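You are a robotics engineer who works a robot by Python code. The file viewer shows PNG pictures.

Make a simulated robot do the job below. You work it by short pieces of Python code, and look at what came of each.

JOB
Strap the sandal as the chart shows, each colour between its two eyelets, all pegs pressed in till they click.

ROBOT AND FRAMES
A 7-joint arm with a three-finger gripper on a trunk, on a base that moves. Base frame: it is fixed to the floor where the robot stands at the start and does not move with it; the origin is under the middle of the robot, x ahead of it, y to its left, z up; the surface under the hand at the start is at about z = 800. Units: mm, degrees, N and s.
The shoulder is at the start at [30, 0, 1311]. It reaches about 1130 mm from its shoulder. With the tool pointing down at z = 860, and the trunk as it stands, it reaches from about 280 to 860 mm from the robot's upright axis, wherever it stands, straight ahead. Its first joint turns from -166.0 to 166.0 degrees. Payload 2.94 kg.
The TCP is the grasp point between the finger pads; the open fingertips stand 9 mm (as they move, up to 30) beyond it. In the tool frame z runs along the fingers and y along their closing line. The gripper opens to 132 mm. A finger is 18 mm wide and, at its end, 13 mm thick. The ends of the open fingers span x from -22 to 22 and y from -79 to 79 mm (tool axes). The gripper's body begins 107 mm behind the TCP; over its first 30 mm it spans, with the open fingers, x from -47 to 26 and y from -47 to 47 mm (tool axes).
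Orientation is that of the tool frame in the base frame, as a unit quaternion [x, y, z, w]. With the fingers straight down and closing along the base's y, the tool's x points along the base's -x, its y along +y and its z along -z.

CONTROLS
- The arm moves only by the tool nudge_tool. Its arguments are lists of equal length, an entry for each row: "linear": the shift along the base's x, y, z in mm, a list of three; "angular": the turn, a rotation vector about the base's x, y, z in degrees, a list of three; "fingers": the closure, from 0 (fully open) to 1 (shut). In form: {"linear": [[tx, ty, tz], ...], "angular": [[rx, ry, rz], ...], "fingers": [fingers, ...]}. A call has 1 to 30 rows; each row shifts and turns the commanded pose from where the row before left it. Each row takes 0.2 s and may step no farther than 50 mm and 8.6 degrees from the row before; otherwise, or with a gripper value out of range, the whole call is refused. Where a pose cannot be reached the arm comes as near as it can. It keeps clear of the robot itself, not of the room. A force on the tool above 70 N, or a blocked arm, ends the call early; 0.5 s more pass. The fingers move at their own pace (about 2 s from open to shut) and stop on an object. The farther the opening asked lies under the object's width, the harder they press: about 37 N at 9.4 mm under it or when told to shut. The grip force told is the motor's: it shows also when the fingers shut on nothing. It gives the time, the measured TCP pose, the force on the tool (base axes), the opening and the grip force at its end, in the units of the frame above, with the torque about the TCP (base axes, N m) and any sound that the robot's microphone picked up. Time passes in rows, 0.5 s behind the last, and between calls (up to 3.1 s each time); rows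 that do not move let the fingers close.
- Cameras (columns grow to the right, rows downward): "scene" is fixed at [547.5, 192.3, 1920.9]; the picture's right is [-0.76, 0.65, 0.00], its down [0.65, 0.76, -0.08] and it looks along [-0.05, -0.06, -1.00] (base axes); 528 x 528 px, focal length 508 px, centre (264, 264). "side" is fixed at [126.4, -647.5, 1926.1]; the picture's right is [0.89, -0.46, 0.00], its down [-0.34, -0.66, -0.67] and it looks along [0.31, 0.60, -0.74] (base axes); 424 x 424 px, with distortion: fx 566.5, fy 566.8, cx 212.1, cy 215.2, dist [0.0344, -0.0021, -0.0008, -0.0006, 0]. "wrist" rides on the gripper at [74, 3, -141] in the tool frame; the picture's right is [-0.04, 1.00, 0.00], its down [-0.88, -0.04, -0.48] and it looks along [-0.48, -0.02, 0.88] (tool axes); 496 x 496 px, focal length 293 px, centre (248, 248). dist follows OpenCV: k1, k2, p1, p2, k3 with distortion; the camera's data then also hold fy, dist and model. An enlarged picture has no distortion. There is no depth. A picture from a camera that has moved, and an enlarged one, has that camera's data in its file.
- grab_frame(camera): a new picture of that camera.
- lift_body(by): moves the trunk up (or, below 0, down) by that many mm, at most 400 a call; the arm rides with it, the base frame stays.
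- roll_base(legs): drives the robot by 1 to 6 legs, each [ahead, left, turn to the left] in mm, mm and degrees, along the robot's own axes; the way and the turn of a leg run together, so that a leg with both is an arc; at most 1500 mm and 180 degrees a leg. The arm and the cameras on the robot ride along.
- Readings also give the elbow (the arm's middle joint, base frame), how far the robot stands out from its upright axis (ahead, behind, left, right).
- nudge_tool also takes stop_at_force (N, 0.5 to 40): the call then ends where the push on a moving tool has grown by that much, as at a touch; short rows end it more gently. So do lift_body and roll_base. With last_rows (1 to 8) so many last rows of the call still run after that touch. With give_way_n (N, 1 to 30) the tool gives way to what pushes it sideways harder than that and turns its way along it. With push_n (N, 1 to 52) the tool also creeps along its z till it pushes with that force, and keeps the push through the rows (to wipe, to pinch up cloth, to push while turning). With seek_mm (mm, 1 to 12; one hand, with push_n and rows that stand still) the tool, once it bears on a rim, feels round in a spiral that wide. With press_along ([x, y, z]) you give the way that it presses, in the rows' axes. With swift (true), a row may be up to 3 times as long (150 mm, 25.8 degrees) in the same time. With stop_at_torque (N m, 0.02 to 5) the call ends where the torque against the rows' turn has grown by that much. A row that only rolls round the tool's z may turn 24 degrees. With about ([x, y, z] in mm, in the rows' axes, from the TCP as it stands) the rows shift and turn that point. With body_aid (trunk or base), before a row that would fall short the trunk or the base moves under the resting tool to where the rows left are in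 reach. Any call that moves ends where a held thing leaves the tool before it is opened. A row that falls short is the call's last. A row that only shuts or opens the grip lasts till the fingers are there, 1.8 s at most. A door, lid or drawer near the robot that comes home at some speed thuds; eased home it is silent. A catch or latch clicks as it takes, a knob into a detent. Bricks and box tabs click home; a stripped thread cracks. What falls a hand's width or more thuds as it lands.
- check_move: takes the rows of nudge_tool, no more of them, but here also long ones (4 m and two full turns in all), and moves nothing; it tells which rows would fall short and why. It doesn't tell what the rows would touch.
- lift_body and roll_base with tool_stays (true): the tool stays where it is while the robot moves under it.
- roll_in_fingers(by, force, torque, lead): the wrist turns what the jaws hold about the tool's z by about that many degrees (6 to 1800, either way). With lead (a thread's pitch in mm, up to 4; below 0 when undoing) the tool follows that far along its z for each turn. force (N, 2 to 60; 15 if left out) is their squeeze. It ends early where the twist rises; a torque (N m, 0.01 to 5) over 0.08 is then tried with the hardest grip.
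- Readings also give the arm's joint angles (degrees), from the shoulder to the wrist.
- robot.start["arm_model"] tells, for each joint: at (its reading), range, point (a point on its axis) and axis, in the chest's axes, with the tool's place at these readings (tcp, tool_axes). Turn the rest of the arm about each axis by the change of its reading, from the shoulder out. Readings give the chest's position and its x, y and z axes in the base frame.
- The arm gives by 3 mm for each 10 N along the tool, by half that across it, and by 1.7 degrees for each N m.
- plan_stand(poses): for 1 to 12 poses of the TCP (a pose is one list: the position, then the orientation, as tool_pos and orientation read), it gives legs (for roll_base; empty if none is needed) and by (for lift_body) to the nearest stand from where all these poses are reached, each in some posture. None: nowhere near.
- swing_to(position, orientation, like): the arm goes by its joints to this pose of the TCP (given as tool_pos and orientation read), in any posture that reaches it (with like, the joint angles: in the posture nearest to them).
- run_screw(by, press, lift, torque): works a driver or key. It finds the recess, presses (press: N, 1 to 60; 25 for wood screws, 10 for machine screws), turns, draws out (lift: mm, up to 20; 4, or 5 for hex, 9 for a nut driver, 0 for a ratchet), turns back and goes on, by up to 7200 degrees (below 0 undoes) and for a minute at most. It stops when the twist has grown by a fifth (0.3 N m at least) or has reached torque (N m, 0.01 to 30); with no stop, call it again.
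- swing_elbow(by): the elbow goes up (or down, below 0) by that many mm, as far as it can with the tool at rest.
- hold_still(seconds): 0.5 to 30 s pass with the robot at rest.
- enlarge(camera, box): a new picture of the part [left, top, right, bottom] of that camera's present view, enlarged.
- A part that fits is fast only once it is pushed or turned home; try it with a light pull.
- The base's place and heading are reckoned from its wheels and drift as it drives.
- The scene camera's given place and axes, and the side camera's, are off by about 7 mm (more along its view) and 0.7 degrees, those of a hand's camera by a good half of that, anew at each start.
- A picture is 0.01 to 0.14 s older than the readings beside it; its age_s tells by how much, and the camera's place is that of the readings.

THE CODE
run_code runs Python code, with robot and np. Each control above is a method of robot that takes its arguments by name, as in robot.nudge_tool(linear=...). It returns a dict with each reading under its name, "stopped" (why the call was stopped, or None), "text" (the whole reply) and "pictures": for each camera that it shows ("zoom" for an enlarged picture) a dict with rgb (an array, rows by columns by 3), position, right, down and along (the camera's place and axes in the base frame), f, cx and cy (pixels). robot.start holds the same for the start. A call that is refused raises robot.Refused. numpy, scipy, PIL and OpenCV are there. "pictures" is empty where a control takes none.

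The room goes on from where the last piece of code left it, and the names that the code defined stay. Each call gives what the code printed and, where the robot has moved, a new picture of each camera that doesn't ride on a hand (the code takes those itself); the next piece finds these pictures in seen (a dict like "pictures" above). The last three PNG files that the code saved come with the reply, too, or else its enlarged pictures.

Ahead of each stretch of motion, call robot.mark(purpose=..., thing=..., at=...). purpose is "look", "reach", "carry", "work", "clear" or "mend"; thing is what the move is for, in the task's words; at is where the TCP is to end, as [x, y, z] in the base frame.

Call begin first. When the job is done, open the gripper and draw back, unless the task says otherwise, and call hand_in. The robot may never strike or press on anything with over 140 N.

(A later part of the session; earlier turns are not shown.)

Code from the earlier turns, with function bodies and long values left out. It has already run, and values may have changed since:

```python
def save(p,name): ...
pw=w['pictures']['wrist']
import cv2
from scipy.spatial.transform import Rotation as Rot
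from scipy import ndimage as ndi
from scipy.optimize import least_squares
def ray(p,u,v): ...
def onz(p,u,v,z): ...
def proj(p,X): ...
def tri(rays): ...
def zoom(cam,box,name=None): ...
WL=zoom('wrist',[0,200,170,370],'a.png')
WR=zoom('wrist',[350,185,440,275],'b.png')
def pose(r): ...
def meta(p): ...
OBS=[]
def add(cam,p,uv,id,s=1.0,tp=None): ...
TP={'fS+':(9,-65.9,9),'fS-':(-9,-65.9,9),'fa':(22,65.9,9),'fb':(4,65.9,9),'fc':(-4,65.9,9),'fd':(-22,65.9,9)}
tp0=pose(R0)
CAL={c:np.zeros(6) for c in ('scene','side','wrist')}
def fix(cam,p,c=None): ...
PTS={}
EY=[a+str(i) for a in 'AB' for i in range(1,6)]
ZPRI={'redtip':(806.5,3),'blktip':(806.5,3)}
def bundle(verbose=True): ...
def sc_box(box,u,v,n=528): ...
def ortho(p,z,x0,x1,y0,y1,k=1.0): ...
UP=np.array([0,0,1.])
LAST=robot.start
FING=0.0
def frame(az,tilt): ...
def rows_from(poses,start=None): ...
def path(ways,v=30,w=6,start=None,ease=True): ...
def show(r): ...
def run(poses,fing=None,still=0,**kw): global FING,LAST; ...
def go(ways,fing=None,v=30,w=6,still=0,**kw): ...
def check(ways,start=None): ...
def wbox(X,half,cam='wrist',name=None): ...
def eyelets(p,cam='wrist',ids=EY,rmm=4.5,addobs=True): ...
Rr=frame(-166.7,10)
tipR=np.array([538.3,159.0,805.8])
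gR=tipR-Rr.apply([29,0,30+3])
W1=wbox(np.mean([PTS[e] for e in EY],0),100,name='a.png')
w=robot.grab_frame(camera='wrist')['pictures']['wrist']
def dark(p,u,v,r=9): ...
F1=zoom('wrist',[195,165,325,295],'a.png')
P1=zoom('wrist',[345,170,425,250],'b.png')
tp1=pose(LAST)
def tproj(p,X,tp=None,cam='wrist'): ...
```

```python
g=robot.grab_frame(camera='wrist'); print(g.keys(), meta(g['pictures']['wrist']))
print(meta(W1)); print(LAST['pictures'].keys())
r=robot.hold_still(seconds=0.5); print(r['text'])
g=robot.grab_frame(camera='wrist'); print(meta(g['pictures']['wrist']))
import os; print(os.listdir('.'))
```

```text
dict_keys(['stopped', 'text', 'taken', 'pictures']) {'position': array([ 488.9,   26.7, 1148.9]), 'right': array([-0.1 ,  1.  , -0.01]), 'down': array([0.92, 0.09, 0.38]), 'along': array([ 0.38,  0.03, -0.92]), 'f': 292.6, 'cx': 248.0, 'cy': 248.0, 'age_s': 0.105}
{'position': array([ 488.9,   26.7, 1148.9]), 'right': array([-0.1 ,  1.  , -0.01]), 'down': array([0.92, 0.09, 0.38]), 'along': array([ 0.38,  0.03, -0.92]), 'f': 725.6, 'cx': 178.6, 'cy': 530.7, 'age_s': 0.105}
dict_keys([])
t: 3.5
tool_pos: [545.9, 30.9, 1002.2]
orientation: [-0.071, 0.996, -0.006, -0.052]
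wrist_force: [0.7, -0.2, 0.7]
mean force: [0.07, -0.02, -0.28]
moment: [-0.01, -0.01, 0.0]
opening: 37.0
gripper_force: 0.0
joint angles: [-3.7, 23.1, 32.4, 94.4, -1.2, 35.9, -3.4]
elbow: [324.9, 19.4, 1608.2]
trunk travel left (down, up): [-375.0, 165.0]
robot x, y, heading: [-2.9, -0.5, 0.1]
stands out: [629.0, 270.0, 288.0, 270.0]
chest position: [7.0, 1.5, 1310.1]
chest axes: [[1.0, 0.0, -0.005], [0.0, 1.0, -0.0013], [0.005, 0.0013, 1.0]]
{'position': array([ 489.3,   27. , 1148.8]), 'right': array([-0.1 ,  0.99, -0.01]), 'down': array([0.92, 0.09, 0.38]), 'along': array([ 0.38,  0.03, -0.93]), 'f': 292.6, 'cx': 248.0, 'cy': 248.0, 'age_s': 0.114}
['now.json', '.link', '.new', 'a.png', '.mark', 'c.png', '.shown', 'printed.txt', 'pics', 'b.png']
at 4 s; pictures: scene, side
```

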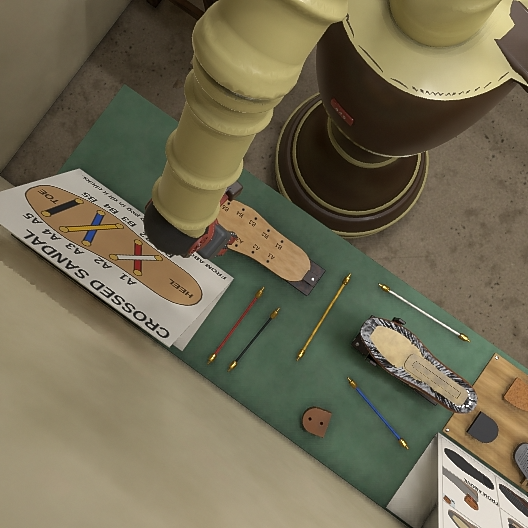

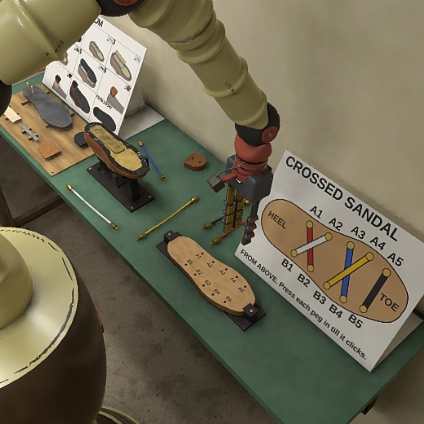

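```python
LAST=r
Fa=zoom('wrist',[270,180,330,240],'a.png')
Fb=zoom('wrist',[185,205,245,265],'b.png')
Fc=zoom('side',[215,190,275,250],'c.png')
```

```text
at 4 s; pictures: a.png, b.png, c.png
```

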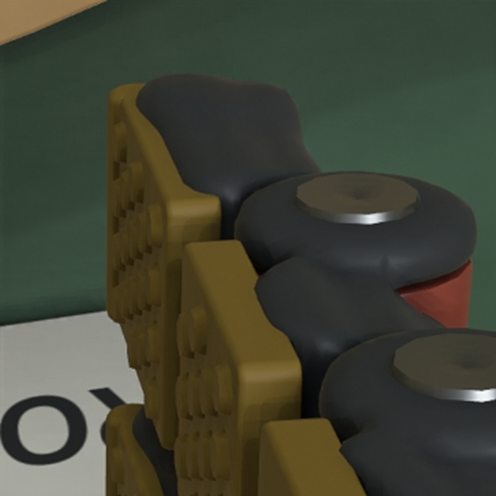

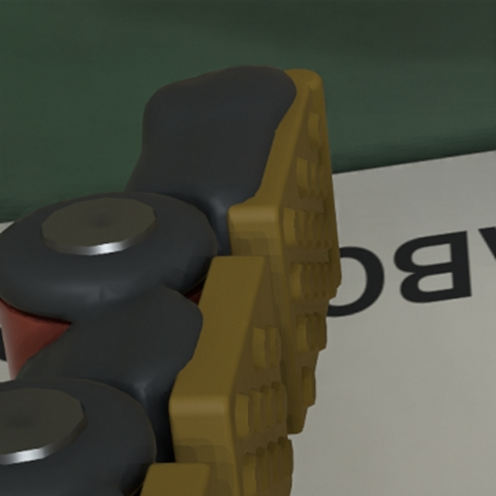

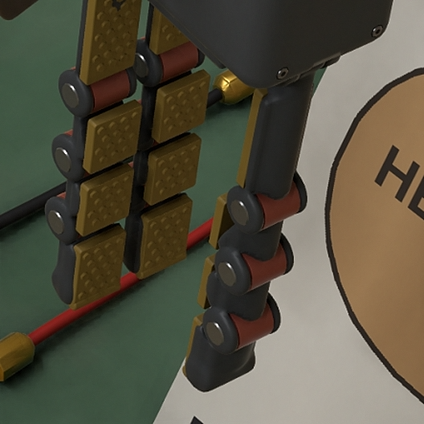

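```python
M=np.array([[-0.0425,0.9991,0.0005],[-0.879,-0.037,-0.4755],[-0.475,-0.0207,0.880]]).T
U_,_,Vt=np.linalg.svd(M); MW=U_@Vt; PW=np.array([74,3,-141.])
def intool(p):
    q=dict(p); q['position']=PW.copy(); q['right'],q['down'],q['along']=MW.T; return q
def bytool(p,tp):
    q=dict(p); q['position']=tp[0]+tp[1].apply(PW); q['right'],q['down'],q['along']=tp[1].apply(MW.T); return q
fo=[(WL,(402,93),9,-1,0,-1),(WL,(424,170),-9,-1,0,1),(WR,(141,73),22,1,0,-1),(WR,(115,238),4,1,0,1),(WR,(104,308),-4,1,0,-1),(WR,(79,453),-22,1,0,1),
    (Fa,(109,87),22,1,1,-1),(Fa,(108,321),4,1,1,1),(Fa,(107,407),-4,1,1,-1),(Fb,(322,72),9,-1,1,-1),(Fb,(341,285),-9,-1,1,1),
    # back corners of the tip pads (z - padlen)
    (WR,(266,172),22,1,2,-1),(WR,(229,349),4,1,2,1),(WL,(357,155),9,-1,2,-1),(WL,(376,237),-9,-1,2,1),
    (Fa,(166,203),22,1,3,-1),(Fa,(160,447),4,1,3,1),(Fb,(280,211),9,-1,3,-1),(Fb,(303,430),-9,-1,3,1)]
def res(x):
    r=[]
    for p,uv,xx,sg,k,ins in fo:
        z=[9,x[6],9-x[7],x[6]-x[7]][k]; g=[65.9,18.5][k%2]+x[8]
        r+=list((proj(fix('wrist',intool(p),x[:6]),[xx+ins*x[9],sg*g,z])-uv)/(p['f']/293*0.5))
    return np.r_[r,x[:3]/3,x[3:6]/0.4,x[8]/1,x[9]/0.5]
s=least_squares(res,np.r_[np.zeros(6),26,20,0,0]); print(s.x,np.sqrt(np.diag(np.linalg.inv(s.jac.T@s.jac))),s.cost); print(s.fun)
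CW=s.x[:6].copy(); print(fix('wrist',intool(meta(Fa)),CW))
```

```text
[-4.24  0.53 -3.13  0.67  0.14  0.43 30.82 25.55  0.73  0.23] [0.72 0.81 0.5  0.27 0.23 0.07 0.43 0.33 0.15 0.07] 36.719845094198504
[ 0.51 -0.94 -1.57 -0.53  0.6   0.38  0.51 -0.43  0.23  0.69  1.05 -0.73  1.68  0.76  1.41 -2.48  1.42  0.86 -1.35  0.12 -1.34 -1.81 -1.81 -1.03
 -1.82  1.11 -2.46 -0.62  1.25  1.95 -1.22  0.6  -0.89  0.89  2.43 -0.42  2.38  1.17 -1.41  0.18 -1.04  1.68  0.34  1.07  0.73  0.47]
{'position': array([  75.2,   -1.2, -144. ]), 'right': array([-0.05,  1.  , -0.01]), 'down': array([-0.88, -0.04, -0.47]), 'along': array([-0.46, -0.02,  0.89]), 'f': 2418.8, 'cx': -181.9, 'cy': 562.1, 'age_s': 0.114}
at 4 s; pictures: none, as the robot has not moved
```

```python
def res(x):
    r=[]
    for p,uv,xx,sg,k,ins in fo:
        z=[9,x[6],9-x[7],x[6]-x[7]][k]; g=[65.9,18.5][k%2]+x[8]+(x[10+k%2] if k>1 else 0)
        r+=list((proj(fix('wrist',intool(p),x[:6]),[xx+ins*x[9],sg*g,z])-uv)/(p['f']/293*0.5))
    return np.r_[r,x[:3]/3,x[3:6]/0.4,x[8]/1,x[9]/0.5,(x[6]-29.8)/0.3]
s=least_squares(res,np.r_[np.zeros(6),26,20,0,0,0,0]); cov=np.linalg.inv(s.jac.T@s.jac); print(s.x,np.sqrt(np.diag(cov)),s.cost)
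CW=s.x[:6].copy(); LW=np.linalg.cholesky(np.linalg.inv(cov[:6,:6]*4)).T
OBS=[o for o in OBS if o[3] not in TP]
VIEW={tuple(pw['position']):tp0,tuple(w['position']):tp1}
VD={}
def bundle(H=2,verbose=True,sp=1.0,sr=0.15):
    ids=sorted({o[3] for o in OBS})
    views=sorted({tuple(o[1]['position']) for o in OBS if o[0]=='wrist'})
    base=[ (bytool(o[1],VIEW[tuple(o[1]['position'])]) if (o[0]=='wrist' and H==2) else o[1]) for o in OBS]
    for i in ids:
        if i not in PTS: PTS[i]=tri([ray(fix(o[0],b),*o[2]) for o,b in zip(OBS,base) if o[3]==i])[0]
    cams=('scene','side','wrist'); n0=18+6*len(views)
    x0=np.r_[np.concatenate([CAL[c] for c in cams]),np.zeros(6*len(views)),np.concatenate([PTS[i] for i in ids])]
    def res(x,det=False):
        C={c:x[6*i:6*i+6] for i,c in enumerate(cams)}; P={i:x[n0+3*j:n0+3+3*j] for j,i in enumerate(ids)}
        V={v:x[18+6*j:24+6*j] for j,v in enumerate(views)}
        r=[];cache={}
        for (cam,p,uv,i,s,tp),b in zip(OBS,base):
            key=(cam,tuple(p['position']),p['f'],p['cx'],p['cy'])
            if key not in cache: cache[key]=fix(cam,b,C[cam]+(V[key[1]] if cam=='wrist' else 0))
            r.append((proj(cache[key],P[i])-uv)/s)
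        if det: return r
        r=list(np.concatenate(r))
        for c in cams[:2]: r+=list(C[c][:3]/np.array([6,6,12]))+list(C[c][3:]/0.6)
        r+=list(LW@(C['wrist']-CW))+list(C['wrist'][3:]/0.6)
        for v in views: r+=list(V[v][:3]/sp)+list(V[v][3:]/sr)
        zs=np.array([P[e][2] for e in EY]); r+=list((zs-zs.mean())/0.1)
        for i,(z,s) in ZPRI.items():
            if i in P: r.append((P[i][2]-z)/s)
        return np.array(r)
    s=least_squares(res,x0,loss='soft_l1',f_scale=2.5)
    for i,c in enumerate(cams): CAL[c]=s.x[6*i:6*i+6]
    for j,v in enumerate(views): VD[v]=s.x[18+6*j:24+6*j]
    for j,i in enumerate(ids): PTS[i]=s.x[n0+3*j:n0+3+3*j]
    sd=np.sqrt(np.diag(np.linalg.inv(s.jac.T@s.jac)))
    if verbose:
        print('cost',s.cost,len(OBS))
        for i,c in enumerate(cams): print(c,CAL[c],sd[6*i:6*i+6])
        for v in views: print(np.array(v),VD[v])
        for j,i in enumerate(ids):
            if i in ('A1','B2','A5') or (i not in EY and not i.startswith('c')): print(i,PTS[i],sd[n0+3*j:n0+3+3*j])
        for o,r in zip(OBS,res(s.x,True)):
            if np.abs(r).max()>2.5: print('  big',o[0],o[3],r)
bundle(1); bundle(2)
```

```text
[-3.7  -2.42 -2.07 -0.26 -0.03  0.49 29.92 23.99  0.07  0.21  0.96  1.08] [0.74 0.88 0.57 0.29 0.23 0.07 0.24 0.39 0.18 0.08 0.25 0.19] 18.97061600785531
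cost 13.662985938115014 82
scene [-7.88  0.04 18.8  -0.62 -0.37  0.23] [4.81 4.67 4.24 0.25 0.26 0.18]
side [-1.4   4.21  5.85 -0.22 -0.04 -0.05] [4.32 4.24 5.42 0.19 0.19 0.19]
wrist [-3.4  -1.84 -2.78 -0.08 -0.13  0.47] [0.64 0.77 1.1  0.24 0.2  0.13]
[ 437.7 -160.3 1219.9] [ 0.03  0.71 -0.01 -0.11 -0.04  0.  ]
[ 488.9   26.7 1148.9] [ 0.22 -0.51 -0.53  0.1   0.05  0.01]
A1 [498.33 124.05 830.13] [1.38 1.5  1.75]
A5 [542.44  -9.2  830.13] [1.34 1.08 1.75]
B2 [454.77  75.31 830.12] [1.33 1.29 1.75]
blktip [543.23 214.69 804.57] [1.57 1.89 1.9 ]
redtip [539.34 159.35 804.69] [1.51 1.67 1.89]
scrH [451.82 213.9  835.2 ] [1.52 1.89 2.14]
scrT [522.06 -74.13 834.55] [1.36 1.06 2.12]
cost 12.687792140997638 82
scene [-7.94 -0.58 16.27 -0.6  -0.37  0.2 ] [4.82 4.68 4.17 0.25 0.26 0.18]
side [-1.12  3.99  2.28 -0.24 -0.06 -0.07] [4.32 4.23 5.35 0.19 0.19 0.19]
wrist [-3.31 -2.   -2.62 -0.13 -0.16  0.43] [0.64 0.77 1.08 0.24 0.2  0.13]
[ 437.7 -160.3 1219.9] [ 0.04  0.15 -0.1  -0.06 -0.01 -0.11]
[ 488.9   26.7 1148.9] [ 0.17 -0.01 -0.35  0.04  0.01  0.08]
A1 [497.65 123.3  830.83] [1.36 1.48 1.72]
A5 [541.93 -10.15 830.83] [1.32 1.08 1.72]
B2 [454.04  74.47 830.83] [1.32 1.28 1.72]
blktip [542.58 214.17 805.16] [1.56 1.87 1.87]
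redtip [538.73 158.73 805.24] [1.49 1.66 1.86]
scrH [450.98 213.3  835.75] [1.51 1.88 2.12]
scrT [521.55 -75.21 835.29] [1.34 1.06 2.09]
at 4 s; pictures: none, as the robot has not moved
```

```python
TT=8.0
Rr=frame(-166.7,TT)
def grasp_pose(tip,az,t=TT,ut=29.3,h0=0.6):
    R=frame(az,t); ts=np.radians(t)
    zt=30+((ut+22)*np.sin(ts)+h0-6.5)/np.cos(ts)
    return np.array(tip)-R.apply([ut,0,zt]),R
gR,Rr=grasp_pose(PTS['redtip']+[0,0,0.5],-166.7); print(gR)
go([([565,150,920],Rr),(gR+[0,0,30],Rr)],still=1)
def wcam(p,tp=None): return fix('wrist',bytool(p,tp or pose(LAST)))
def wzoom(X,half,name=None):
    u,v=proj(wcam(dict(f=292.6,cx=248,cy=248)),X); u=int(np.clip(round(u),half,496-half)); v=int(np.clip(round(v),half,496-half))
    return zoom('wrist',[u-half,v-half,u+half,v+half],name)
Z=wzoom(PTS['redtip']+[14,3,0],41,'a.png'); print(proj(wcam(Z),PTS['redtip']))
Z2=wzoom(PTS['A1']+[-20,-10,0],100,'b.png')
```

```text
[571.2  166.41 832.61]
{'t': 5.7, 'stopped': None, 'tool_pos': [569.0, 163.9, 858.0], 'wrist_force': [1.3, 0.3, -0.7], 'moment': [0.03, -0.01, -0.01], 'opening': 37.0, 'gripper_force': 0.1, 'joint angles': [-16.6, 43.6, 32.8, 78.3, 0.8, 33.0, 2.5]}
   >> ["joints allow a turn about the tool's z of: [170.0, -170.0]"]
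[248.77 119.34]
at 6 s; pictures: scene, side, a.png, b.png
```

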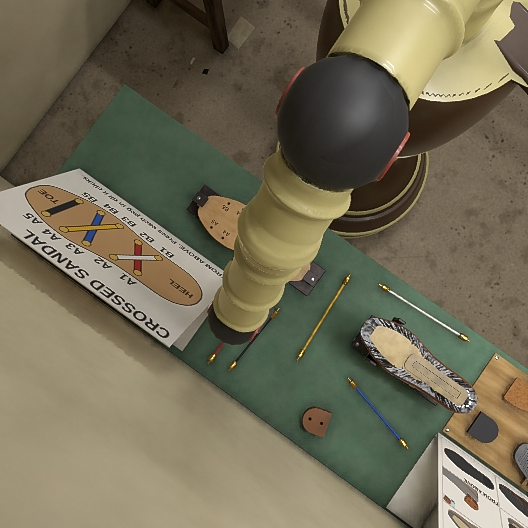

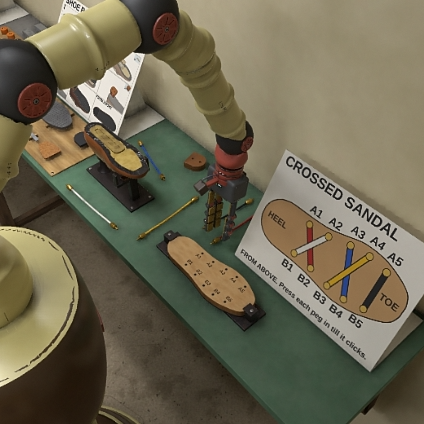

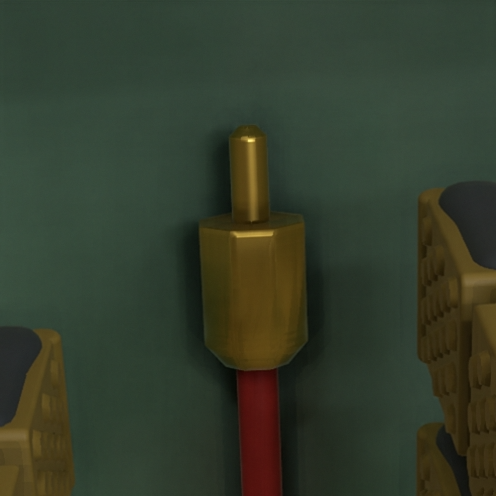

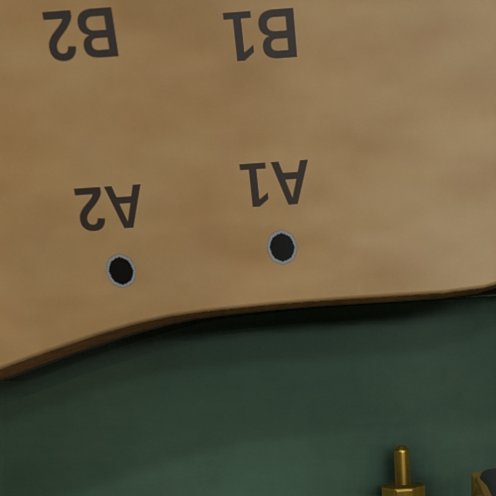

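```python
def reg(p): VIEW[tuple(p['position'])]=pose(LAST)
def eyelets(p,ids=EY,rmm=5.5,addobs=True):
    q=wcam(p); n=p['rgb'].shape[0]; reg(p); out={}
    for k in ids:
        uv=proj(q,PTS[k]); r=int(rmm*q['f']/((PTS[k]-q['position'])@q['along']))+2
        if min(uv)<1.5*r or max(uv)>n-1.5*r: continue
        a=dark(p,*uv,r=r); X=onz(q,*a,PTS[k][2]); out[k]=X; print(k,a,'seen - known',X-PTS[k])
        if addobs: add('wrist',p,a,k,0.7)
    return out
tp=pose(LAST); print(tp[1].inv().apply(Z['position']-tp[0]))
eyelets(Z2,['A1','A2']); add('wrist',Z,(247.5,125.5),'redtip',2)
Z3=wzoom(PTS['B1']+[10,-20,0],100,'b.png'); eyelets(Z3,['B1','B2'])
bundle()
def wcam(p,tp=None):
    return fix('wrist',bytool(p,tp or pose(LAST)))
q=wcam(Z); zt=PTS['redtip'][2]
P={k:onz(q,*v,zt) for k,v in dict(tip=(247.5,125.5),fl=(199.5,224),fr=(305,219),rl=(205,344),rr=(308,340),pl=(230,170),pr=(268.5,169),sl=(238,400),sr=(279,399),end=(257,368)).items()}
for k in P: print(k,P[k],Rr.inv().apply(P[k]-P['tip']))
print(np.linalg.norm(P['fl']-P['fr']),np.linalg.norm(P['rl']-P['rr']))
d=P['tip']-(P['rl']+P['rr'])/2; print(np.linalg.norm(d),np.degrees(np.arctan2(d[1],d[0])))
```

```text
[  73.53    3.46 -142.88]
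A1 [282.14 247.28] seen - known [1.14 0.13 0.  ]
A2 [121.1  270.84] seen - known [1.03 0.59 0.  ]
cost 13.510122335566654 85
scene [-7.87 -0.44 15.49 -0.61 -0.39  0.24] [4.8  4.63 3.17 0.25 0.26 0.17]
side [-1.67  3.73  1.15 -0.25 -0.02 -0.07] [4.27 4.17 4.3  0.18 0.18 0.18]
wrist [-3.07 -2.1  -2.82 -0.17 -0.23  0.45] [0.58 0.71 1.08 0.22 0.18 0.12]
[ 437.7 -160.3 1219.9] [-0.11  0.21  0.03 -0.06 -0.01 -0.11]
[ 488.9   26.7 1148.9] [0.22 0.07 0.08 0.02 0.01 0.07]
[ 516.9  155.2 1009.8] [ 0.13 -0.08 -0.68  0.01 -0.01  0.02]
A1 [498.16 123.33 830.09] [0.94 0.87 1.42]
A5 [542.4  -10.28 830.09] [0.99 0.75 1.42]
B2 [454.44  74.51 830.08] [0.95 0.8  1.42]
blktip [543.21 214.31 804.37] [1.08 1.16 1.7 ]
redtip [539.27 158.79 804.46] [1.02 0.98 1.64]
scrH [451.46 213.53 834.9 ] [1.09 1.21 1.96]
scrT [521.94 -75.43 834.65] [1.09 0.87 1.85]
tip [539.51 158.74 804.46] [0. 0. 0.]
fl [551.58 155.41 804.46] [-10.87  -6.02  -1.53]
fr [548.74 167.33 804.46] [-10.85   6.24  -1.53]
rl [565.52 158.65 804.46] [-25.04  -6.06  -3.52]
rr [562.77 170.6  804.46] [-25.11   6.2   -3.53]
pl [544.82 157.72 804.46] [-4.88 -2.21 -0.69]
pr [543.89 162.05 804.46] [-4.97  2.22 -0.7 ]
sl [571.58 163.82 804.46] [-32.06  -2.42  -4.51]
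sr [570.54 168.65 804.46] [-32.16   2.51  -4.52]
end [567.26 165.3  804.46] [-28.24   0.01  -3.97]
12.260749972962051 12.258366914790122
25.325001977425256 -166.54986238341507
at 6 s; pictures: b.png
```

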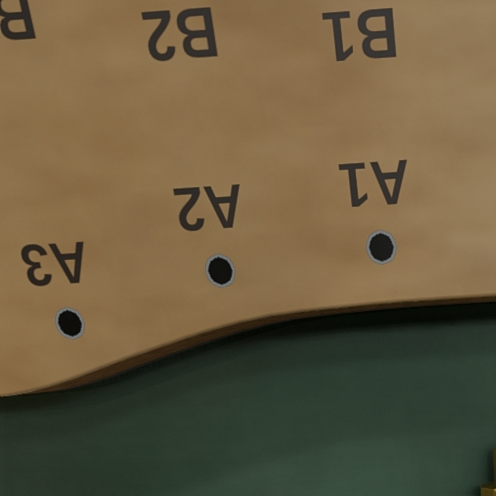

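```python
def cl(mm): return float(np.clip(1-mm/132,0,1))
def grasp_pose(tip,az,t=TT,ut=28.6,h0=0.3):
    R=frame(az,t); ts=np.radians(t)
    zt=29.6+((ut+22)*np.sin(ts)+h0-6.0)/np.cos(ts)
    return np.array(tip)-R.apply([ut,0,zt]),R
gR,Rr=grasp_pose(P['tip'],-166.55); print(gR)
go([(gR+[0,0,3.5],Rr)],fing=cl(22),v=8,still=1)
Z=wzoom(PTS['redtip']+[14,3,0],41,'a.png'); print(proj(wcam(Z),P['tip']))
print(tproj(bytool(Z,pose(LAST)),[[9,-11,29.6],[-9,-11,29.6],[22,11,29.6],[4,11,29.6],[-4,11,29.6]]))
print(np.degrees((pose(LAST)[1]*Rr.inv()).as_rotvec()))
```

```text
[571.25 166.33 831.13]
{'t': 6.9, 'stopped': None, 'tool_pos': [571.7, 167.2, 838.8], 'wrist_force': [1.0, 0.8, 0.4], 'moment': [-0.04, -0.01, -0.03], 'opening': 21.9, 'gripper_force': 0.1, 'joint angles': [-16.8, 45.9, 33.0, 76.7, 1.3, 31.8, 2.1]}
   >> ["joints allow a turn about the tool's z of: [170.0, -170.0]"]
[245.15 110.52]
[[157.93 322.34]
 [169.63 476.77]
 [367.87 190.64]
 [370.28 356.77]
 [371.29 425.78]]
[ 0.26 -0.12 -0.11]
at 7 s; pictures: scene, side, a.png
```

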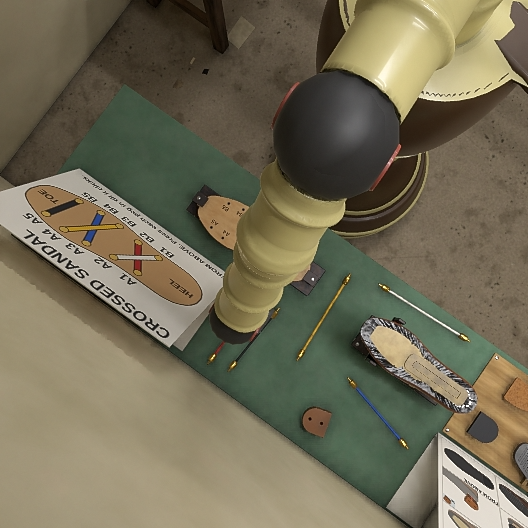

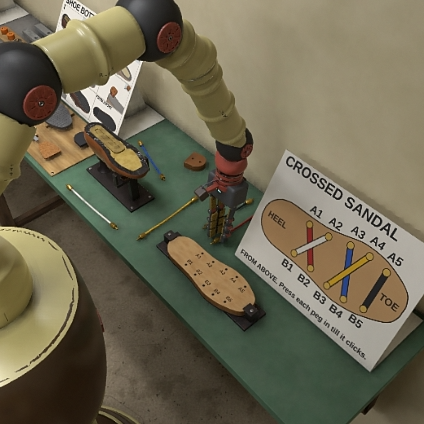

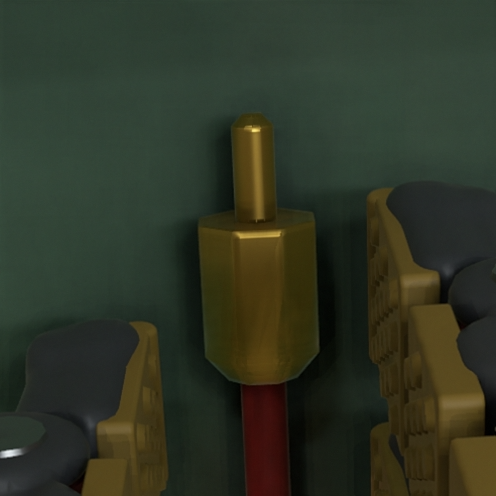

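```python
tip=onz(wcam(Z),252,113,804.46); print(tip)
gR,Rr=grasp_pose(tip,-166.55); p0,r0=pose(LAST); print(gR-p0)
dz=np.cumsum([2,2,1.5,1,.8,.8,.8,.8,.8,.8,.8])
ps=[(np.r_[p0[:2]+(gR-p0)[:2]*min(1,(i+1)/2),p0[2]-d],Rr) for i,d in enumerate(dz)]
run(ps,stop_at_force=3)
Z=wzoom(PTS['redtip']+[14,3,0],41,'a.png'); print(proj(wcam(Z),tip))
tp=pose(LAST); print(tp[0]+tp[1].apply([-22,11,29.7]), tp[1].inv().apply(Z['position']-tp[0]))
```

```text
[539.63 159.48 804.46]
[-0.33 -0.13 -7.67]
{'t': 8.9, 'stopped': "stopped in row 8: the force on the tool changed by as much as was asked; the commanded pose now lies on the row's line, as far along as the tool got", 'tool_pos': [573.2, 166.7, 832.4], 'wrist_force': [0.8, 0.0, 0.3], 'moment': [-0.02, 0.0, 0.02], 'opening': 21.9, 'gripper_force': 0.1, 'joint angles': [-16.8, 47.1, 32.9, 75.8, 0.8, 32.2, 2.7]}
   >> ["joints allow a turn about the tool's z of: [170.0, -170.0]", "stopped in row 8: the force on the tool changed by as much as was asked; the commanded pose now lies on the row's line, as far along as the tool got"]
[251.07 108.88]
[587.71 181.38 799.83] [  73.96    2.47 -140.78]
at 9 s; pictures: scene, side, a.png
```

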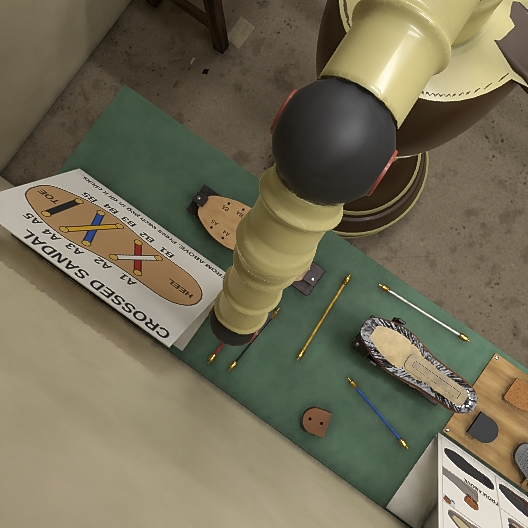

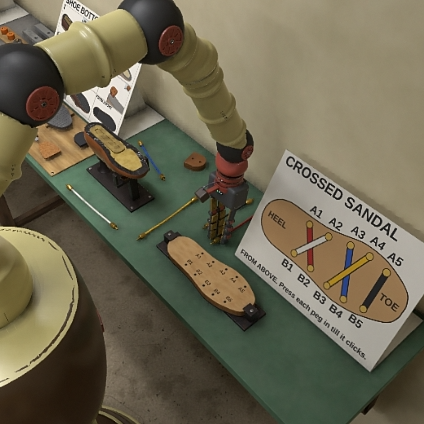

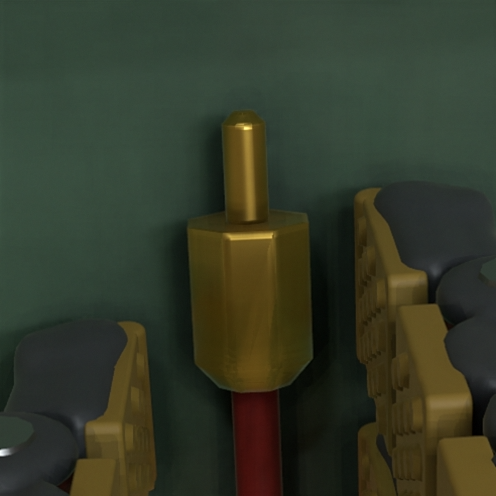

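```python
def tcam(p): return fix('wrist',intool(p))
def pegfit(p,kp,x0=None,prior=None):
    """peg pose in the tool frame from tip, front corners, rear corners. returns tip, dir"""
    q=tcam(p)
    def model(x):
        a,b=np.radians(x[3:5]); d=np.array([np.sin(a)*np.cos(b),np.sin(b),np.cos(a)*np.cos(b)])
        c=x[:3]-18*d; side=np.cross(d,q['position']-c); side/=np.linalg.norm(side)
        if side@q['right']<0: side=-side
        s=lambda l,w:x[:3]-l*d+w*side
        return dict(tip=s(0,0),ball=s(2.2,0),fl=s(11,-6.12),fr=s(11,6.12),rl=s(25.3,-6.12),rr=s(25.3,6.12)),d
    def res(x):
        m,d=model(x); r=np.concatenate([(proj(q,m[k])-v)/1.5 for k,v in kp.items()])
        return np.r_[r,prior(x)] if prior else r
    s=least_squares(res,x0 if x0 is not None else [29,0,31,82,0]); print('peg',s.x,'sd',np.sqrt(np.diag(np.linalg.inv(s.jac.T@s.jac))),'cost',s.cost)
    return s.x[:3],model(s.x)[1]
T,D=pegfit(Z,dict(tip=(244,110),fl=(188.5,223),fr=(308.5,218),rl=(195,362),rr=(313,357)),prior=lambda x:[(x[3]-82)/1.0])
p0,r0=pose(LAST); sh=r0.apply([T[0]-28.6,T[1],0]); sh[2]=0; print(sh)
run([(p0+sh,r0)])
L=robot.nudge_tool(linear=[[0,0,0]]*4,angular=[[0,0,0]]*4,fingers=[cl(9)]*4); LAST=L; FING=cl(9); show(L)
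Z=wzoom(PTS['redtip']+[14,3,0],41,'a.png')
```

```text
peg [30.46  0.19 30.59 81.76  0.3 ] sd [0.42 0.11 1.25 0.97 0.35] cost 0.5900353008496114
[-1.84 -0.25  0.  ]
{'t': 9.4, 'stopped': None, 'tool_pos': [570.9, 166.6, 831.5], 'wrist_force': [-0.2, 1.0, 0.1], 'moment': [0.0, 0.0, 0.0], 'opening': 21.9, 'gripper_force': 0.0, 'joint angles': [-16.9, 46.9, 33.0, 76.0, 0.8, 32.0, 2.8]}
   >> ["joints allow a turn about the tool's z of: [170.0, -170.0]"]
{'t': 10.8, 'stopped': None, 'tool_pos': [571.0, 166.2, 831.3], 'wrist_force': [-0.8, 1.0, 0.2], 'moment': [-0.02, 0.01, 0.0], 'opening': 12.4, 'gripper_force': 12.7, 'joint angles': [-16.9, 46.8, 33.1, 76.1, 0.9, 31.8, 2.6]}
   >> ['mean force: [0.01, -0.07, 0.24]', "joints allow a turn about the tool's z of: [170.0, -170.0]"]
at 11 s; pictures: scene, side, a.png
```

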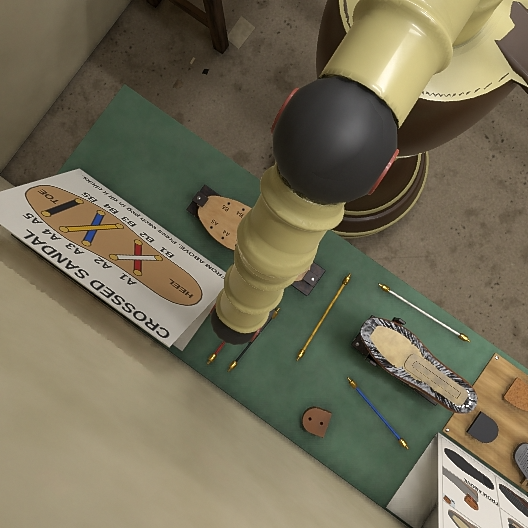

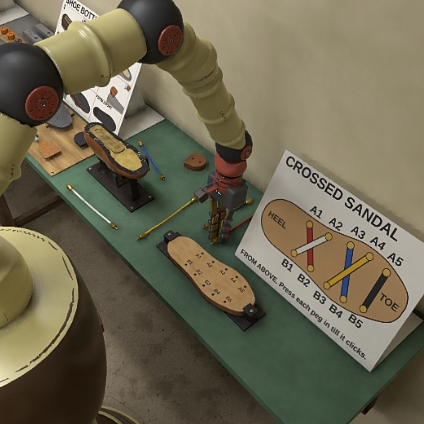

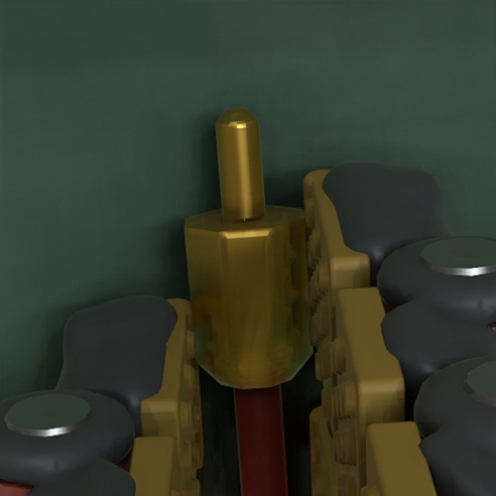

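```python
T,D=pegfit(Z,dict(tip=(237,108),fl=(185,219),fr=(305,213),rl=(195,358),rr=(313,350)),prior=lambda x:[(x[3]-82)/1.0])
robot.mark(purpose='carry',thing='red strap peg',at=[540,150,950])
p0,r0=pose(LAST)
go([(p0+[0,0,50],r0),([545,160,950],frame(-166.5,-10))],v=22)
zoom('side',[170,160,270,260],'a.png'); zoom('scene',[180,260,300,380],'b.png')
Z=zoom('wrist',[206,172,288,254],'c.png')
```

```text
peg [28.39 -0.54 30.51 81.81 -1.1 ] sd [0.44 0.11 1.27 0.97 0.35] cost 1.7564445362555405
{'t': 13.0, 'stopped': None, 'tool_pos': [543.0, 162.0, 949.3], 'wrist_force': [-0.5, -0.1, -0.5], 'moment': [0.0, 0.02, 0.0], 'opening': 12.4, 'gripper_force': 12.9, 'joint angles': [-17.6, 21.9, 39.8, 97.1, -1.9, 11.2, 5.9]}
   >> ["joints allow a turn about the tool's z of: [160.0, -180.0]"]
at 14 s; pictures: scene, side, a.png, b.png, c.png
```

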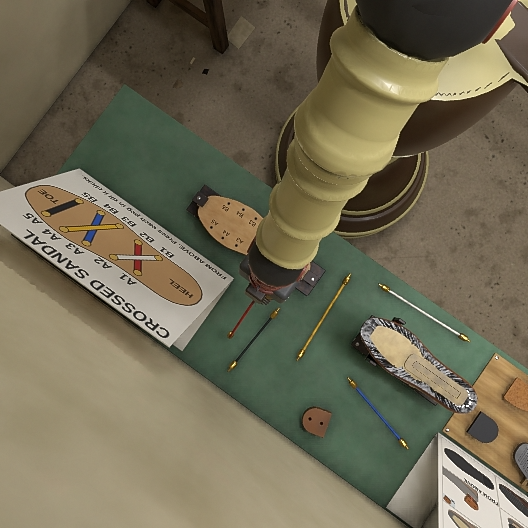

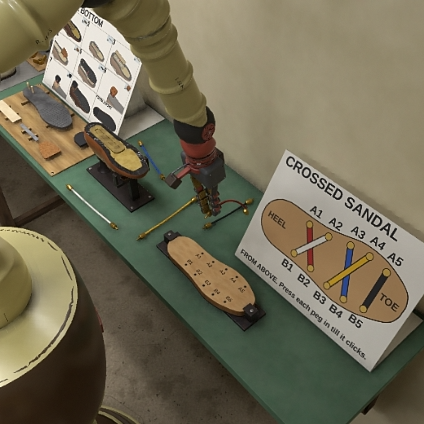

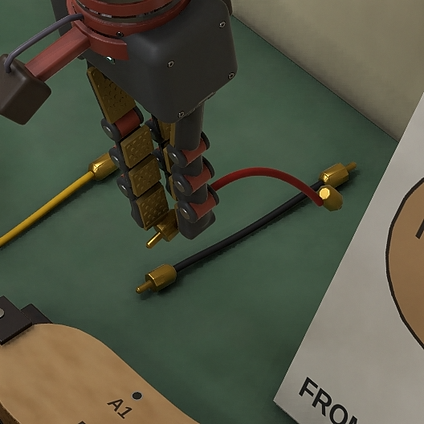

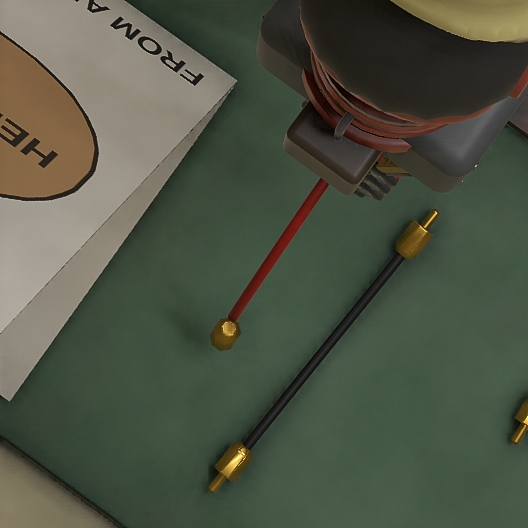

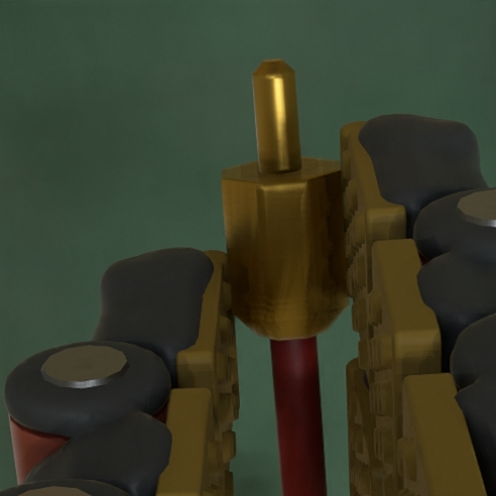

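```python
Sa=zoom('scene',[222,320,246,344],'a.png'); Da=zoom('side',[236,196,260,220],'b.png')
Sb=zoom('scene',[180,260,300,380]); Db=zoom('side',[170,160,270,260])
X,e=tri([ray(fix('scene',Sb),231,326),ray(fix('side',Db),325,194)]); print(X,e)
tp=pose(LAST); print('held tip',tp[0]+tp[1].apply(T),'root',tp[0]+tp[1].apply(T-28*D), tp[1].apply(D))
root=tp[0]+tp[1].apply(T-28*D); ea=-tp[1].apply(D); ea[2]=0; ea/=np.linalg.norm(ea); nn=np.cross(ea,UP)
for uv in [(215,187),(232,177),(255,172),(280,176),(300,186),(318,200),(325,194)]:
    o,d=ray(fix('side',Db),*uv); Y=o+d*((root-o)@nn)/(d@nn); print(uv,(Y-root)@ea,Y[2]-root[2])
```

```text
[655.04 189.67 859.78] [np.float64(3.705639905462342), np.float64(3.7056399054623435)]
held tip [520.89 156.35 914.42] root [546.68 163.04 923.04] [-0.92 -0.24 -0.31]
(215, 187) 26.658593365416834 2.727909163487311
(232, 177) 39.85277493796484 1.6603122404198984
(255, 172) 58.1538305906085 -7.098865762773016
(280, 176) 78.86196376021971 -25.11651084568723
(300, 186) 96.24766344968762 -46.10437184584646
(318, 200) 112.67973771500488 -70.25885208230613
(325, 194) 118.53805762841037 -69.12235564968148
at 14 s; pictures: a.png, b.png
```

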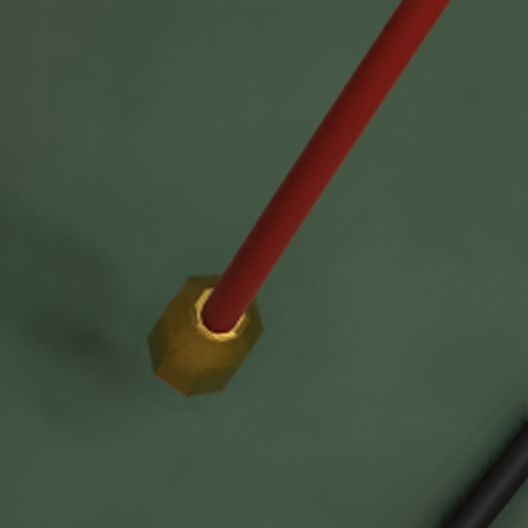

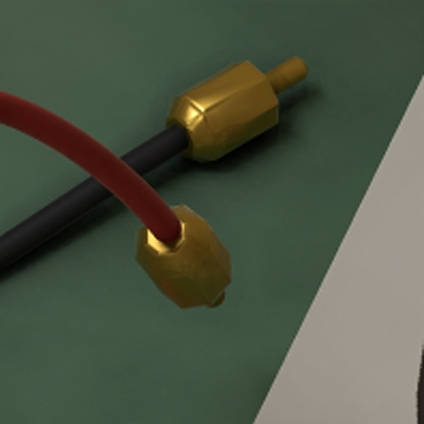

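```python
from scipy.integrate import solve_ivp
from scipy.optimize import brentq
def elastica(L,th0,k,wr,n=60,guess=None):
    # k=P/EI, wr=strap weight per mm / P ; energy minimisation
    from scipy.optimize import minimize
    ds=L/n
    def E(th):
        t=np.r_[th0,th]; z=np.cumsum(np.sin(th))*ds
        dd=np.diff(t); wts=np.r_[2,np.ones(n-1)]
        e=0.5*np.sum(wts*dd**2)/ds+k*(z[-1]+9*np.sin(th[-1]))+k*wr*ds*np.sum(z)
        g=wts*dd/ds; g=g-np.r_[g[1:],0]
        g=g+k*np.cos(th)*ds*(1+wr*ds*np.arange(n,0,-1)); g[-1]+=k*9*np.cos(th[-1])
        return e*100,g*100
    s=minimize(E,np.linspace(th0,-1.2,n) if guess is None else guess,jac=True,method='L-BFGS-B',options=dict(maxiter=5000,ftol=1e-14,gtol=1e-10))
    th=s.x; return np.cumsum(np.cos(th))*ds,np.cumsum(np.sin(th))*ds,th
for wr in (0.001,0.004):
    k=brentq(lambda k: elastica(148.5,np.radians(18),k,wr)[0][-1]-113,2e-5,1e-3)
    x,z,th=elastica(148.5,np.radians(18),k,wr); print('wr',wr,'k',k,x[-1],z[-1],np.degrees(th[-1]),z.max())
    for nm,L in dict(black=119,blue=137.5,red=148.5,yellow=163.6,white=173.5).items():
        for a0 in (90,82,53):
            x,z,th=elastica(L,np.radians(a0),k,wr); print('  ',nm,a0,'end',round(x[-1]),round(z[-1]),'dir',round(np.degrees(th[-1])),'top',round(z.max()),'tip',round(x[-1]+28*np.cos(th[-1])),round(z[-1]+28*np.sin(th[-1])))
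```

```text
wr 0.001 k 0.00015972370184875762 113.0000044624174 -78.48301967872989 -58.93032356085843 2.5228853991079743
   black 90 end 57 100 dir 42 top 100 tip 78 119
   black 82 end 86 72 dir 15 top 72 tip 113 79
   black 53 end 110 9 dir -21 top 23 tip 136 -1
   blue 90 end 105 60 dir -4 top 61 tip 133 58
   blue 82 end 114 41 dir -14 top 48 tip 141 34
   blue 53 end 122 -15 dir -37 top 20 tip 145 -31
   red 90 end 119 40 dir -19 top 52 tip 145 30
   red 82 end 124 23 dir -27 top 43 tip 149 10
   red 53 end 127 -29 dir -44 top 19 tip 147 -49
   yellow 90 end 130 14 dir -35 top 46 tip 153 -2
   yellow 82 end 133 -1 dir -40 top 39 tip 154 -19
   yellow 53 end 132 -48 dir -53 top 18 tip 149 -71
   white 90 end 135 -1 dir -43 top 45 tip 156 -20
   white 82 end 137 -15 dir -47 top 38 tip 156 -35
   white 53 end 135 -61 dir -58 top 18 tip 149 -84
wr 0.004 k 0.00013666871167538721 113.0000127942098 -79.18577432591718 -58.10686294527914 2.4046242299556604
   black 90 end 28 115 dir 68 top 115 tip 39 141
   black 82 end 81 79 dir 23 top 79 tip 107 90
   black 53 end 111 13 dir -17 top 24 tip 137 4
   blue 90 end 103 67 dir 2 top 67 tip 131 69
   blue 82 end 114 45 dir -10 top 50 tip 141 41
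   blue 53 end 123 -13 dir -34 top 20 tip 147 -29
   red 90 end 119 43 dir -16 top 53 tip 146 36
   red 82 end 125 25 dir -24 top 43 tip 150 14
   red 53 end 128 -29 dir -43 top 19 tip 149 -48
   yellow 90 end 131 14 dir -34 top 45 tip 155 -2
   yellow 82 end 134 -2 dir -39 top 38 tip 156 -19
   yellow 53 end 132 -50 dir -53 top 17 tip 149 -73
   white 90 end 136 -4 dir -42 top 43 tip 157 -23
   white 82 end 137 -18 dir -46 top 36 tip 157 -38
   white 53 end 134 -64 dir -58 top 17 tip 149 -88
at 14 s; pictures: none, as the robot has not moved
```

```python
T,D=pegfit(Z,dict(tip=(273,60),fl=(222,171),fr=(342,161),rl=(233,305),rr=(351,297)),prior=lambda x:[(x[3]-82)/2.0])
BALL=T-2.2*D
AZ=-140; Rh=frame(AZ,-47)
hov=PTS['B2']+[0,0,14]-Rh.apply(BALL); print(hov)
check([(hov,Rh),(hov-[0,0,16],Rh),(PTS['B2']+[0,0,12]-frame(AZ,-10).apply([6,0,28]),frame(AZ,-10))])
robot.mark(purpose='carry',thing='red strap peg to eyelet B2',at=[float(v) for v in hov])
go([((pose(LAST)[0]+hov)/2+[0,0,25],frame(-153,-29)),(hov,Rh)],v=22,w=4.5,still=2)
Z=zoom('wrist',[206,160,306,260],'a.png'); Z2=zoom('wrist',[120,100,400,380],'b.png')
print(proj(wcam(Z),PTS['B2']))
```

```text
peg [27.78 -0.59 32.7  82.55 -1.74] sd [0.55 0.11 1.74 1.77 0.35] cost 1.8255238402135539
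[449.32  70.89 884.92]
every row is in reach
{'t': 20.0, 'stopped': None, 'tool_pos': [449.8, 71.3, 886.3], 'wrist_force': [-0.3, 1.4, -0.8], 'moment': [-0.01, 0.0, 0.0], 'opening': 12.4, 'gripper_force': 12.5, 'joint angles': [12.0, -6.8, 95.9, 86.2, 123.8, 44.3, -173.8]}
   >> ['mean force: [0.1, 0.02, -0.42]', "joints allow a turn about the tool's z of: [360.0, 0.0]"]
[215.5   11.75]
at 20 s; pictures: scene, side, a.png, b.png
```

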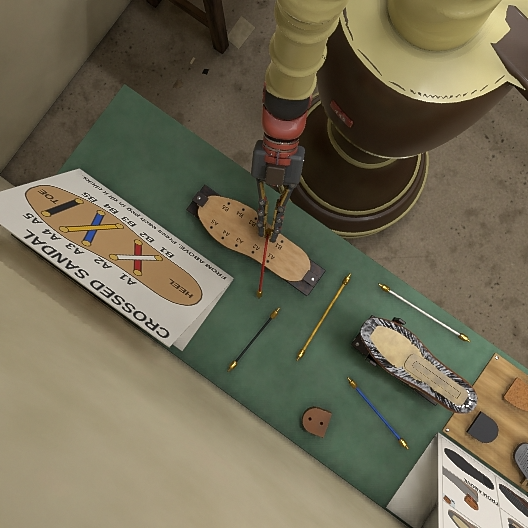

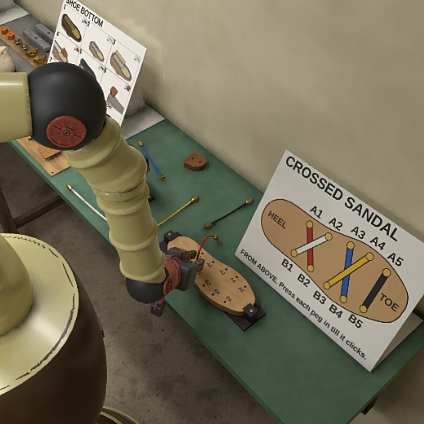

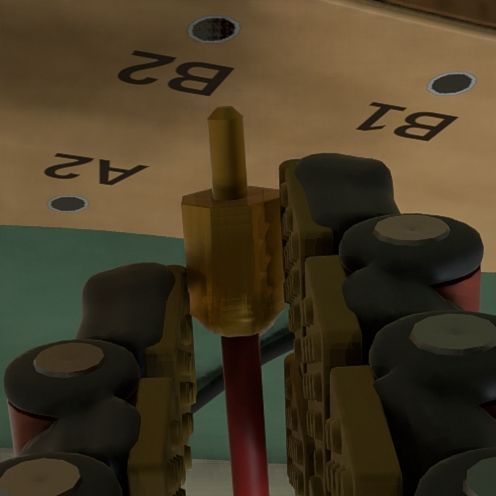

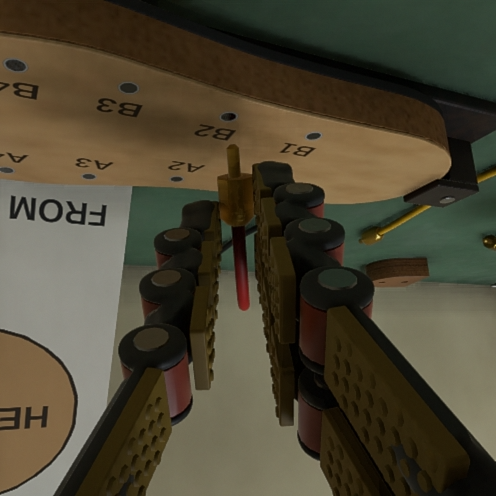

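```python
def blob(p,uv,r):
    im=cv2.GaussianBlur(p['rgb'].astype(np.float32),(0,0),1.0); g=(im[...,0]-im[...,2])/(im.sum(2)+10)
    n=g.shape[0]; u,v=int(uv[0]),int(uv[1]); x0,y0=max(u-r,0),max(v-r,0)
    s=g[y0:v+r+1,x0:u+r+1]; bg=np.percentile(s,60)
    m=ndi.binary_fill_holes(ndi.binary_closing(s<bg*0.35,iterations=1)); lab,k=ndi.label(m); best=None
    for i in range(1,k+1):
        yy,xx=np.nonzero(lab==i)
        if len(xx)<12 or xx.min()==0 or yy.min()==0 or xx.max()==s.shape[1]-1 or yy.max()==s.shape[0]-1: continue
        c=np.array([xx.mean()+x0+.5,yy.mean()+y0+.5]); d=np.linalg.norm(c-uv)
        if best is None or d<best[0]: best=(d,c,len(xx))
    return best
def locate(ids,addobs=False,verbose=True):
    tp=pose(LAST); ob=[]
    for k in ids:
        uv=proj(wcam(dict(f=292.6,cx=248,cy=248)),PTS[k])
        if min(uv)<8 or max(uv)>488: continue
        p=wzoom(PTS[k],41); q=wcam(p); dist=(PTS[k]-q['position'])@q['along']; pm=q['f']/dist
        b=blob(p,proj(q,PTS[k]),int(8*pm))
        if b is None: print(k,'not found'); continue
        o=q['position']-PTS[k]; ar=b[2]/pm**2/(o[2]/dist)
        ok=24<ar<48
        if verbose or not ok: print(k,b[1]-proj(q,PTS[k]),'area',round(ar,1),'' if ok else 'REJECTED')
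        if ok:
            ob.append((k,meta(p),b[1]))
            if addobs: reg(p); add('wrist',p,b[1],k,1.5)
    def tpx(x): return tp[0]+x[:3],Rot.from_rotvec(np.radians(x[3:]))*tp[1]
    def res(x): return np.r_[np.concatenate([(proj(wcam(p,tpx(x)),PTS[k])-uv)/1.5 for k,p,uv in ob]),x[:3]/1.5,x[3:]/0.25]
    s=least_squares(res,np.zeros(6),loss='soft_l1',f_scale=2); print('hand seen - read',s.x,'sd',np.sqrt(np.diag(np.linalg.inv(s.jac.T@s.jac)))[:3],'cost',round(s.cost,1))
    return tpx(s.x)
tv=locate(['B1','B2','B3','B4','A2','A3','A4'],addobs=True)
bundle()
tv=locate(['B1','B2','B3','B4','A2','A3','A4'])
Sa=zoom('scene',[244,205,304,265],'a.png')
Z=zoom('wrist',[206,160,288,242],'b.png')
Da=zoom('side',[170,220,240,290],'c.png')
```

```text
B1 [-4.06 18.26] area 32.7 
B2 [-1.93 21.56] area 31.6 
B3 [ 0.53 26.49] area 31.9 
B4 [ 4.52 30.69] area 32.6 
A2 [ 0.08 14.6 ] area 30.9 
A3 [ 2.29 16.11] area 32.4 
A4 [ 4.42 17.87] area 31.9 
hand seen - read [-1.73 -1.08 -1.35  0.13 -0.05 -0.08] sd [0.24 0.17 0.18] cost 1.6
cost 14.824845316618102 92
scene [-7.77 -0.85 16.05 -0.64 -0.41  0.27] [4.77 4.63 3.09 0.25 0.25 0.16]
side [-2.18  3.24  2.66 -0.24  0.01 -0.07] [4.26 4.12 4.14 0.18 0.18 0.17]
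wrist [-2.97 -2.5  -3.57 -0.3  -0.27  0.49] [0.54 0.54 1.   0.16 0.17 0.11]
[331.9 -25.8 928.4] [ 0.1  -0.63 -0.54 -0.   -0.02  0.05]
[ 437.7 -160.3 1219.9] [ 0.21  0.27  0.16 -0.04  0.02 -0.1 ]
[ 488.9   26.7 1148.9] [0.31 0.2  0.06 0.01 0.03 0.05]
[ 516.9  155.2 1009.8] [-0.06  0.32 -0.75 -0.01 -0.02  0.  ]
A1 [498.45 123.28 831.37] [0.81 0.76 1.  ]
A5 [542.55 -10.1  831.36] [0.84 0.69 1.  ]
B2 [454.78  74.54 831.36] [0.8 0.7 1. ]
blktip [543.5  214.13 805.6 ] [0.96 1.05 1.38]
redtip [539.53 158.63 805.84] [0.88 0.87 1.24]
scrH [451.86 213.34 836.04] [0.98 1.09 1.68]
scrT [522.08 -75.14 835.93] [0.95 0.82 1.56]
B1 [-1.39  6.29] area 33.6 
B2 [-0.66  7.49] area 32.5 
B3 [0.13 9.25] area 32.8 
B4 [ 1.6  10.84] area 33.6 
A2 [0.05 5.26] area 31.7 
A3 [0.81 5.95] area 33.0 
A4 [1.65 6.64] area 32.9 
hand seen - read [-0.58 -0.38 -0.47  0.05  0.01 -0.04] sd [0.23 0.17 0.18] cost 0.2
at 20 s; pictures: a.png, b.png, c.png
```

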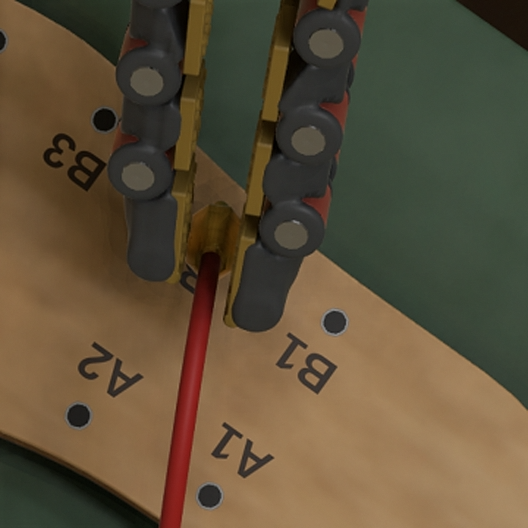

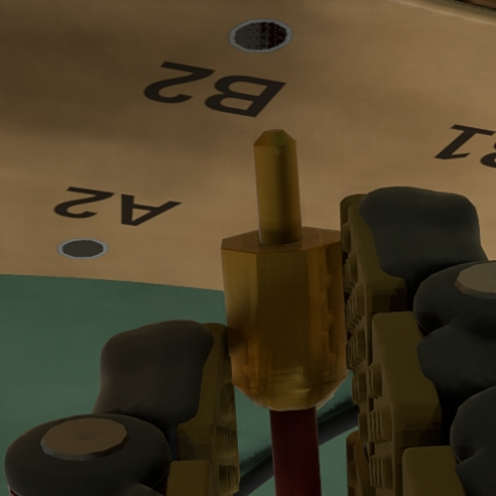

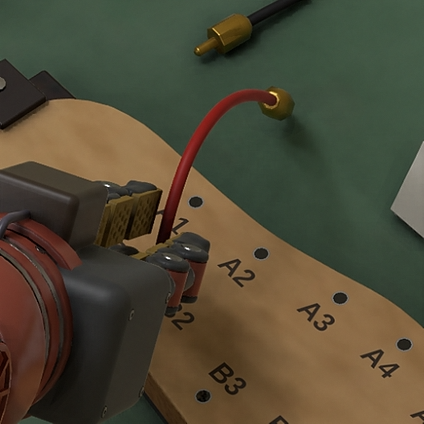

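```python
qs=fix('scene',Sa)
for k in ('B1','B3','A1','A2'):
    uv=proj(qs,PTS[k]); b=blob(Sa,uv,26); print(k,None if b is None else b[1]-uv)
X,e=tri([ray(qs,220,203),ray(wcam(Z,tv),274,130)]); print('tip',X,e,'tool',tv[1].inv().apply(X-tv[0]),'rel',X-PTS['B2'])
T2,D2=pegfit(Z,dict(tip=(274,130),fl=(221,241),fr=(341,230),rl=(232,376),rr=(350,367)),prior=lambda x:[(x[3]-82)/2.0])
Sb=zoom('scene',[240,272,280,312],'a.png'); Db=zoom('side',[204,225,228,249],'b.png'); Sc=zoom('scene',[257,222,281,246],'c.png')
```

```text
B1 [0.27 0.21]
B3 [ 0.41 -0.15]
A1 [0.13 0.42]
A2 [-0.08  0.04]
tip [451.33  72.46 844.14] [np.float64(0.1782027371301449), np.float64(0.17820273713004842)] tool [28.65 -0.68 30.38] rel [-3.45 -2.08 12.79]
peg [28.38 -0.58 32.08 82.25 -1.52] sd [0.55 0.11 1.72 1.78 0.35] cost 2.6417414144060425
at 20 s; pictures: a.png, b.png, c.png
```

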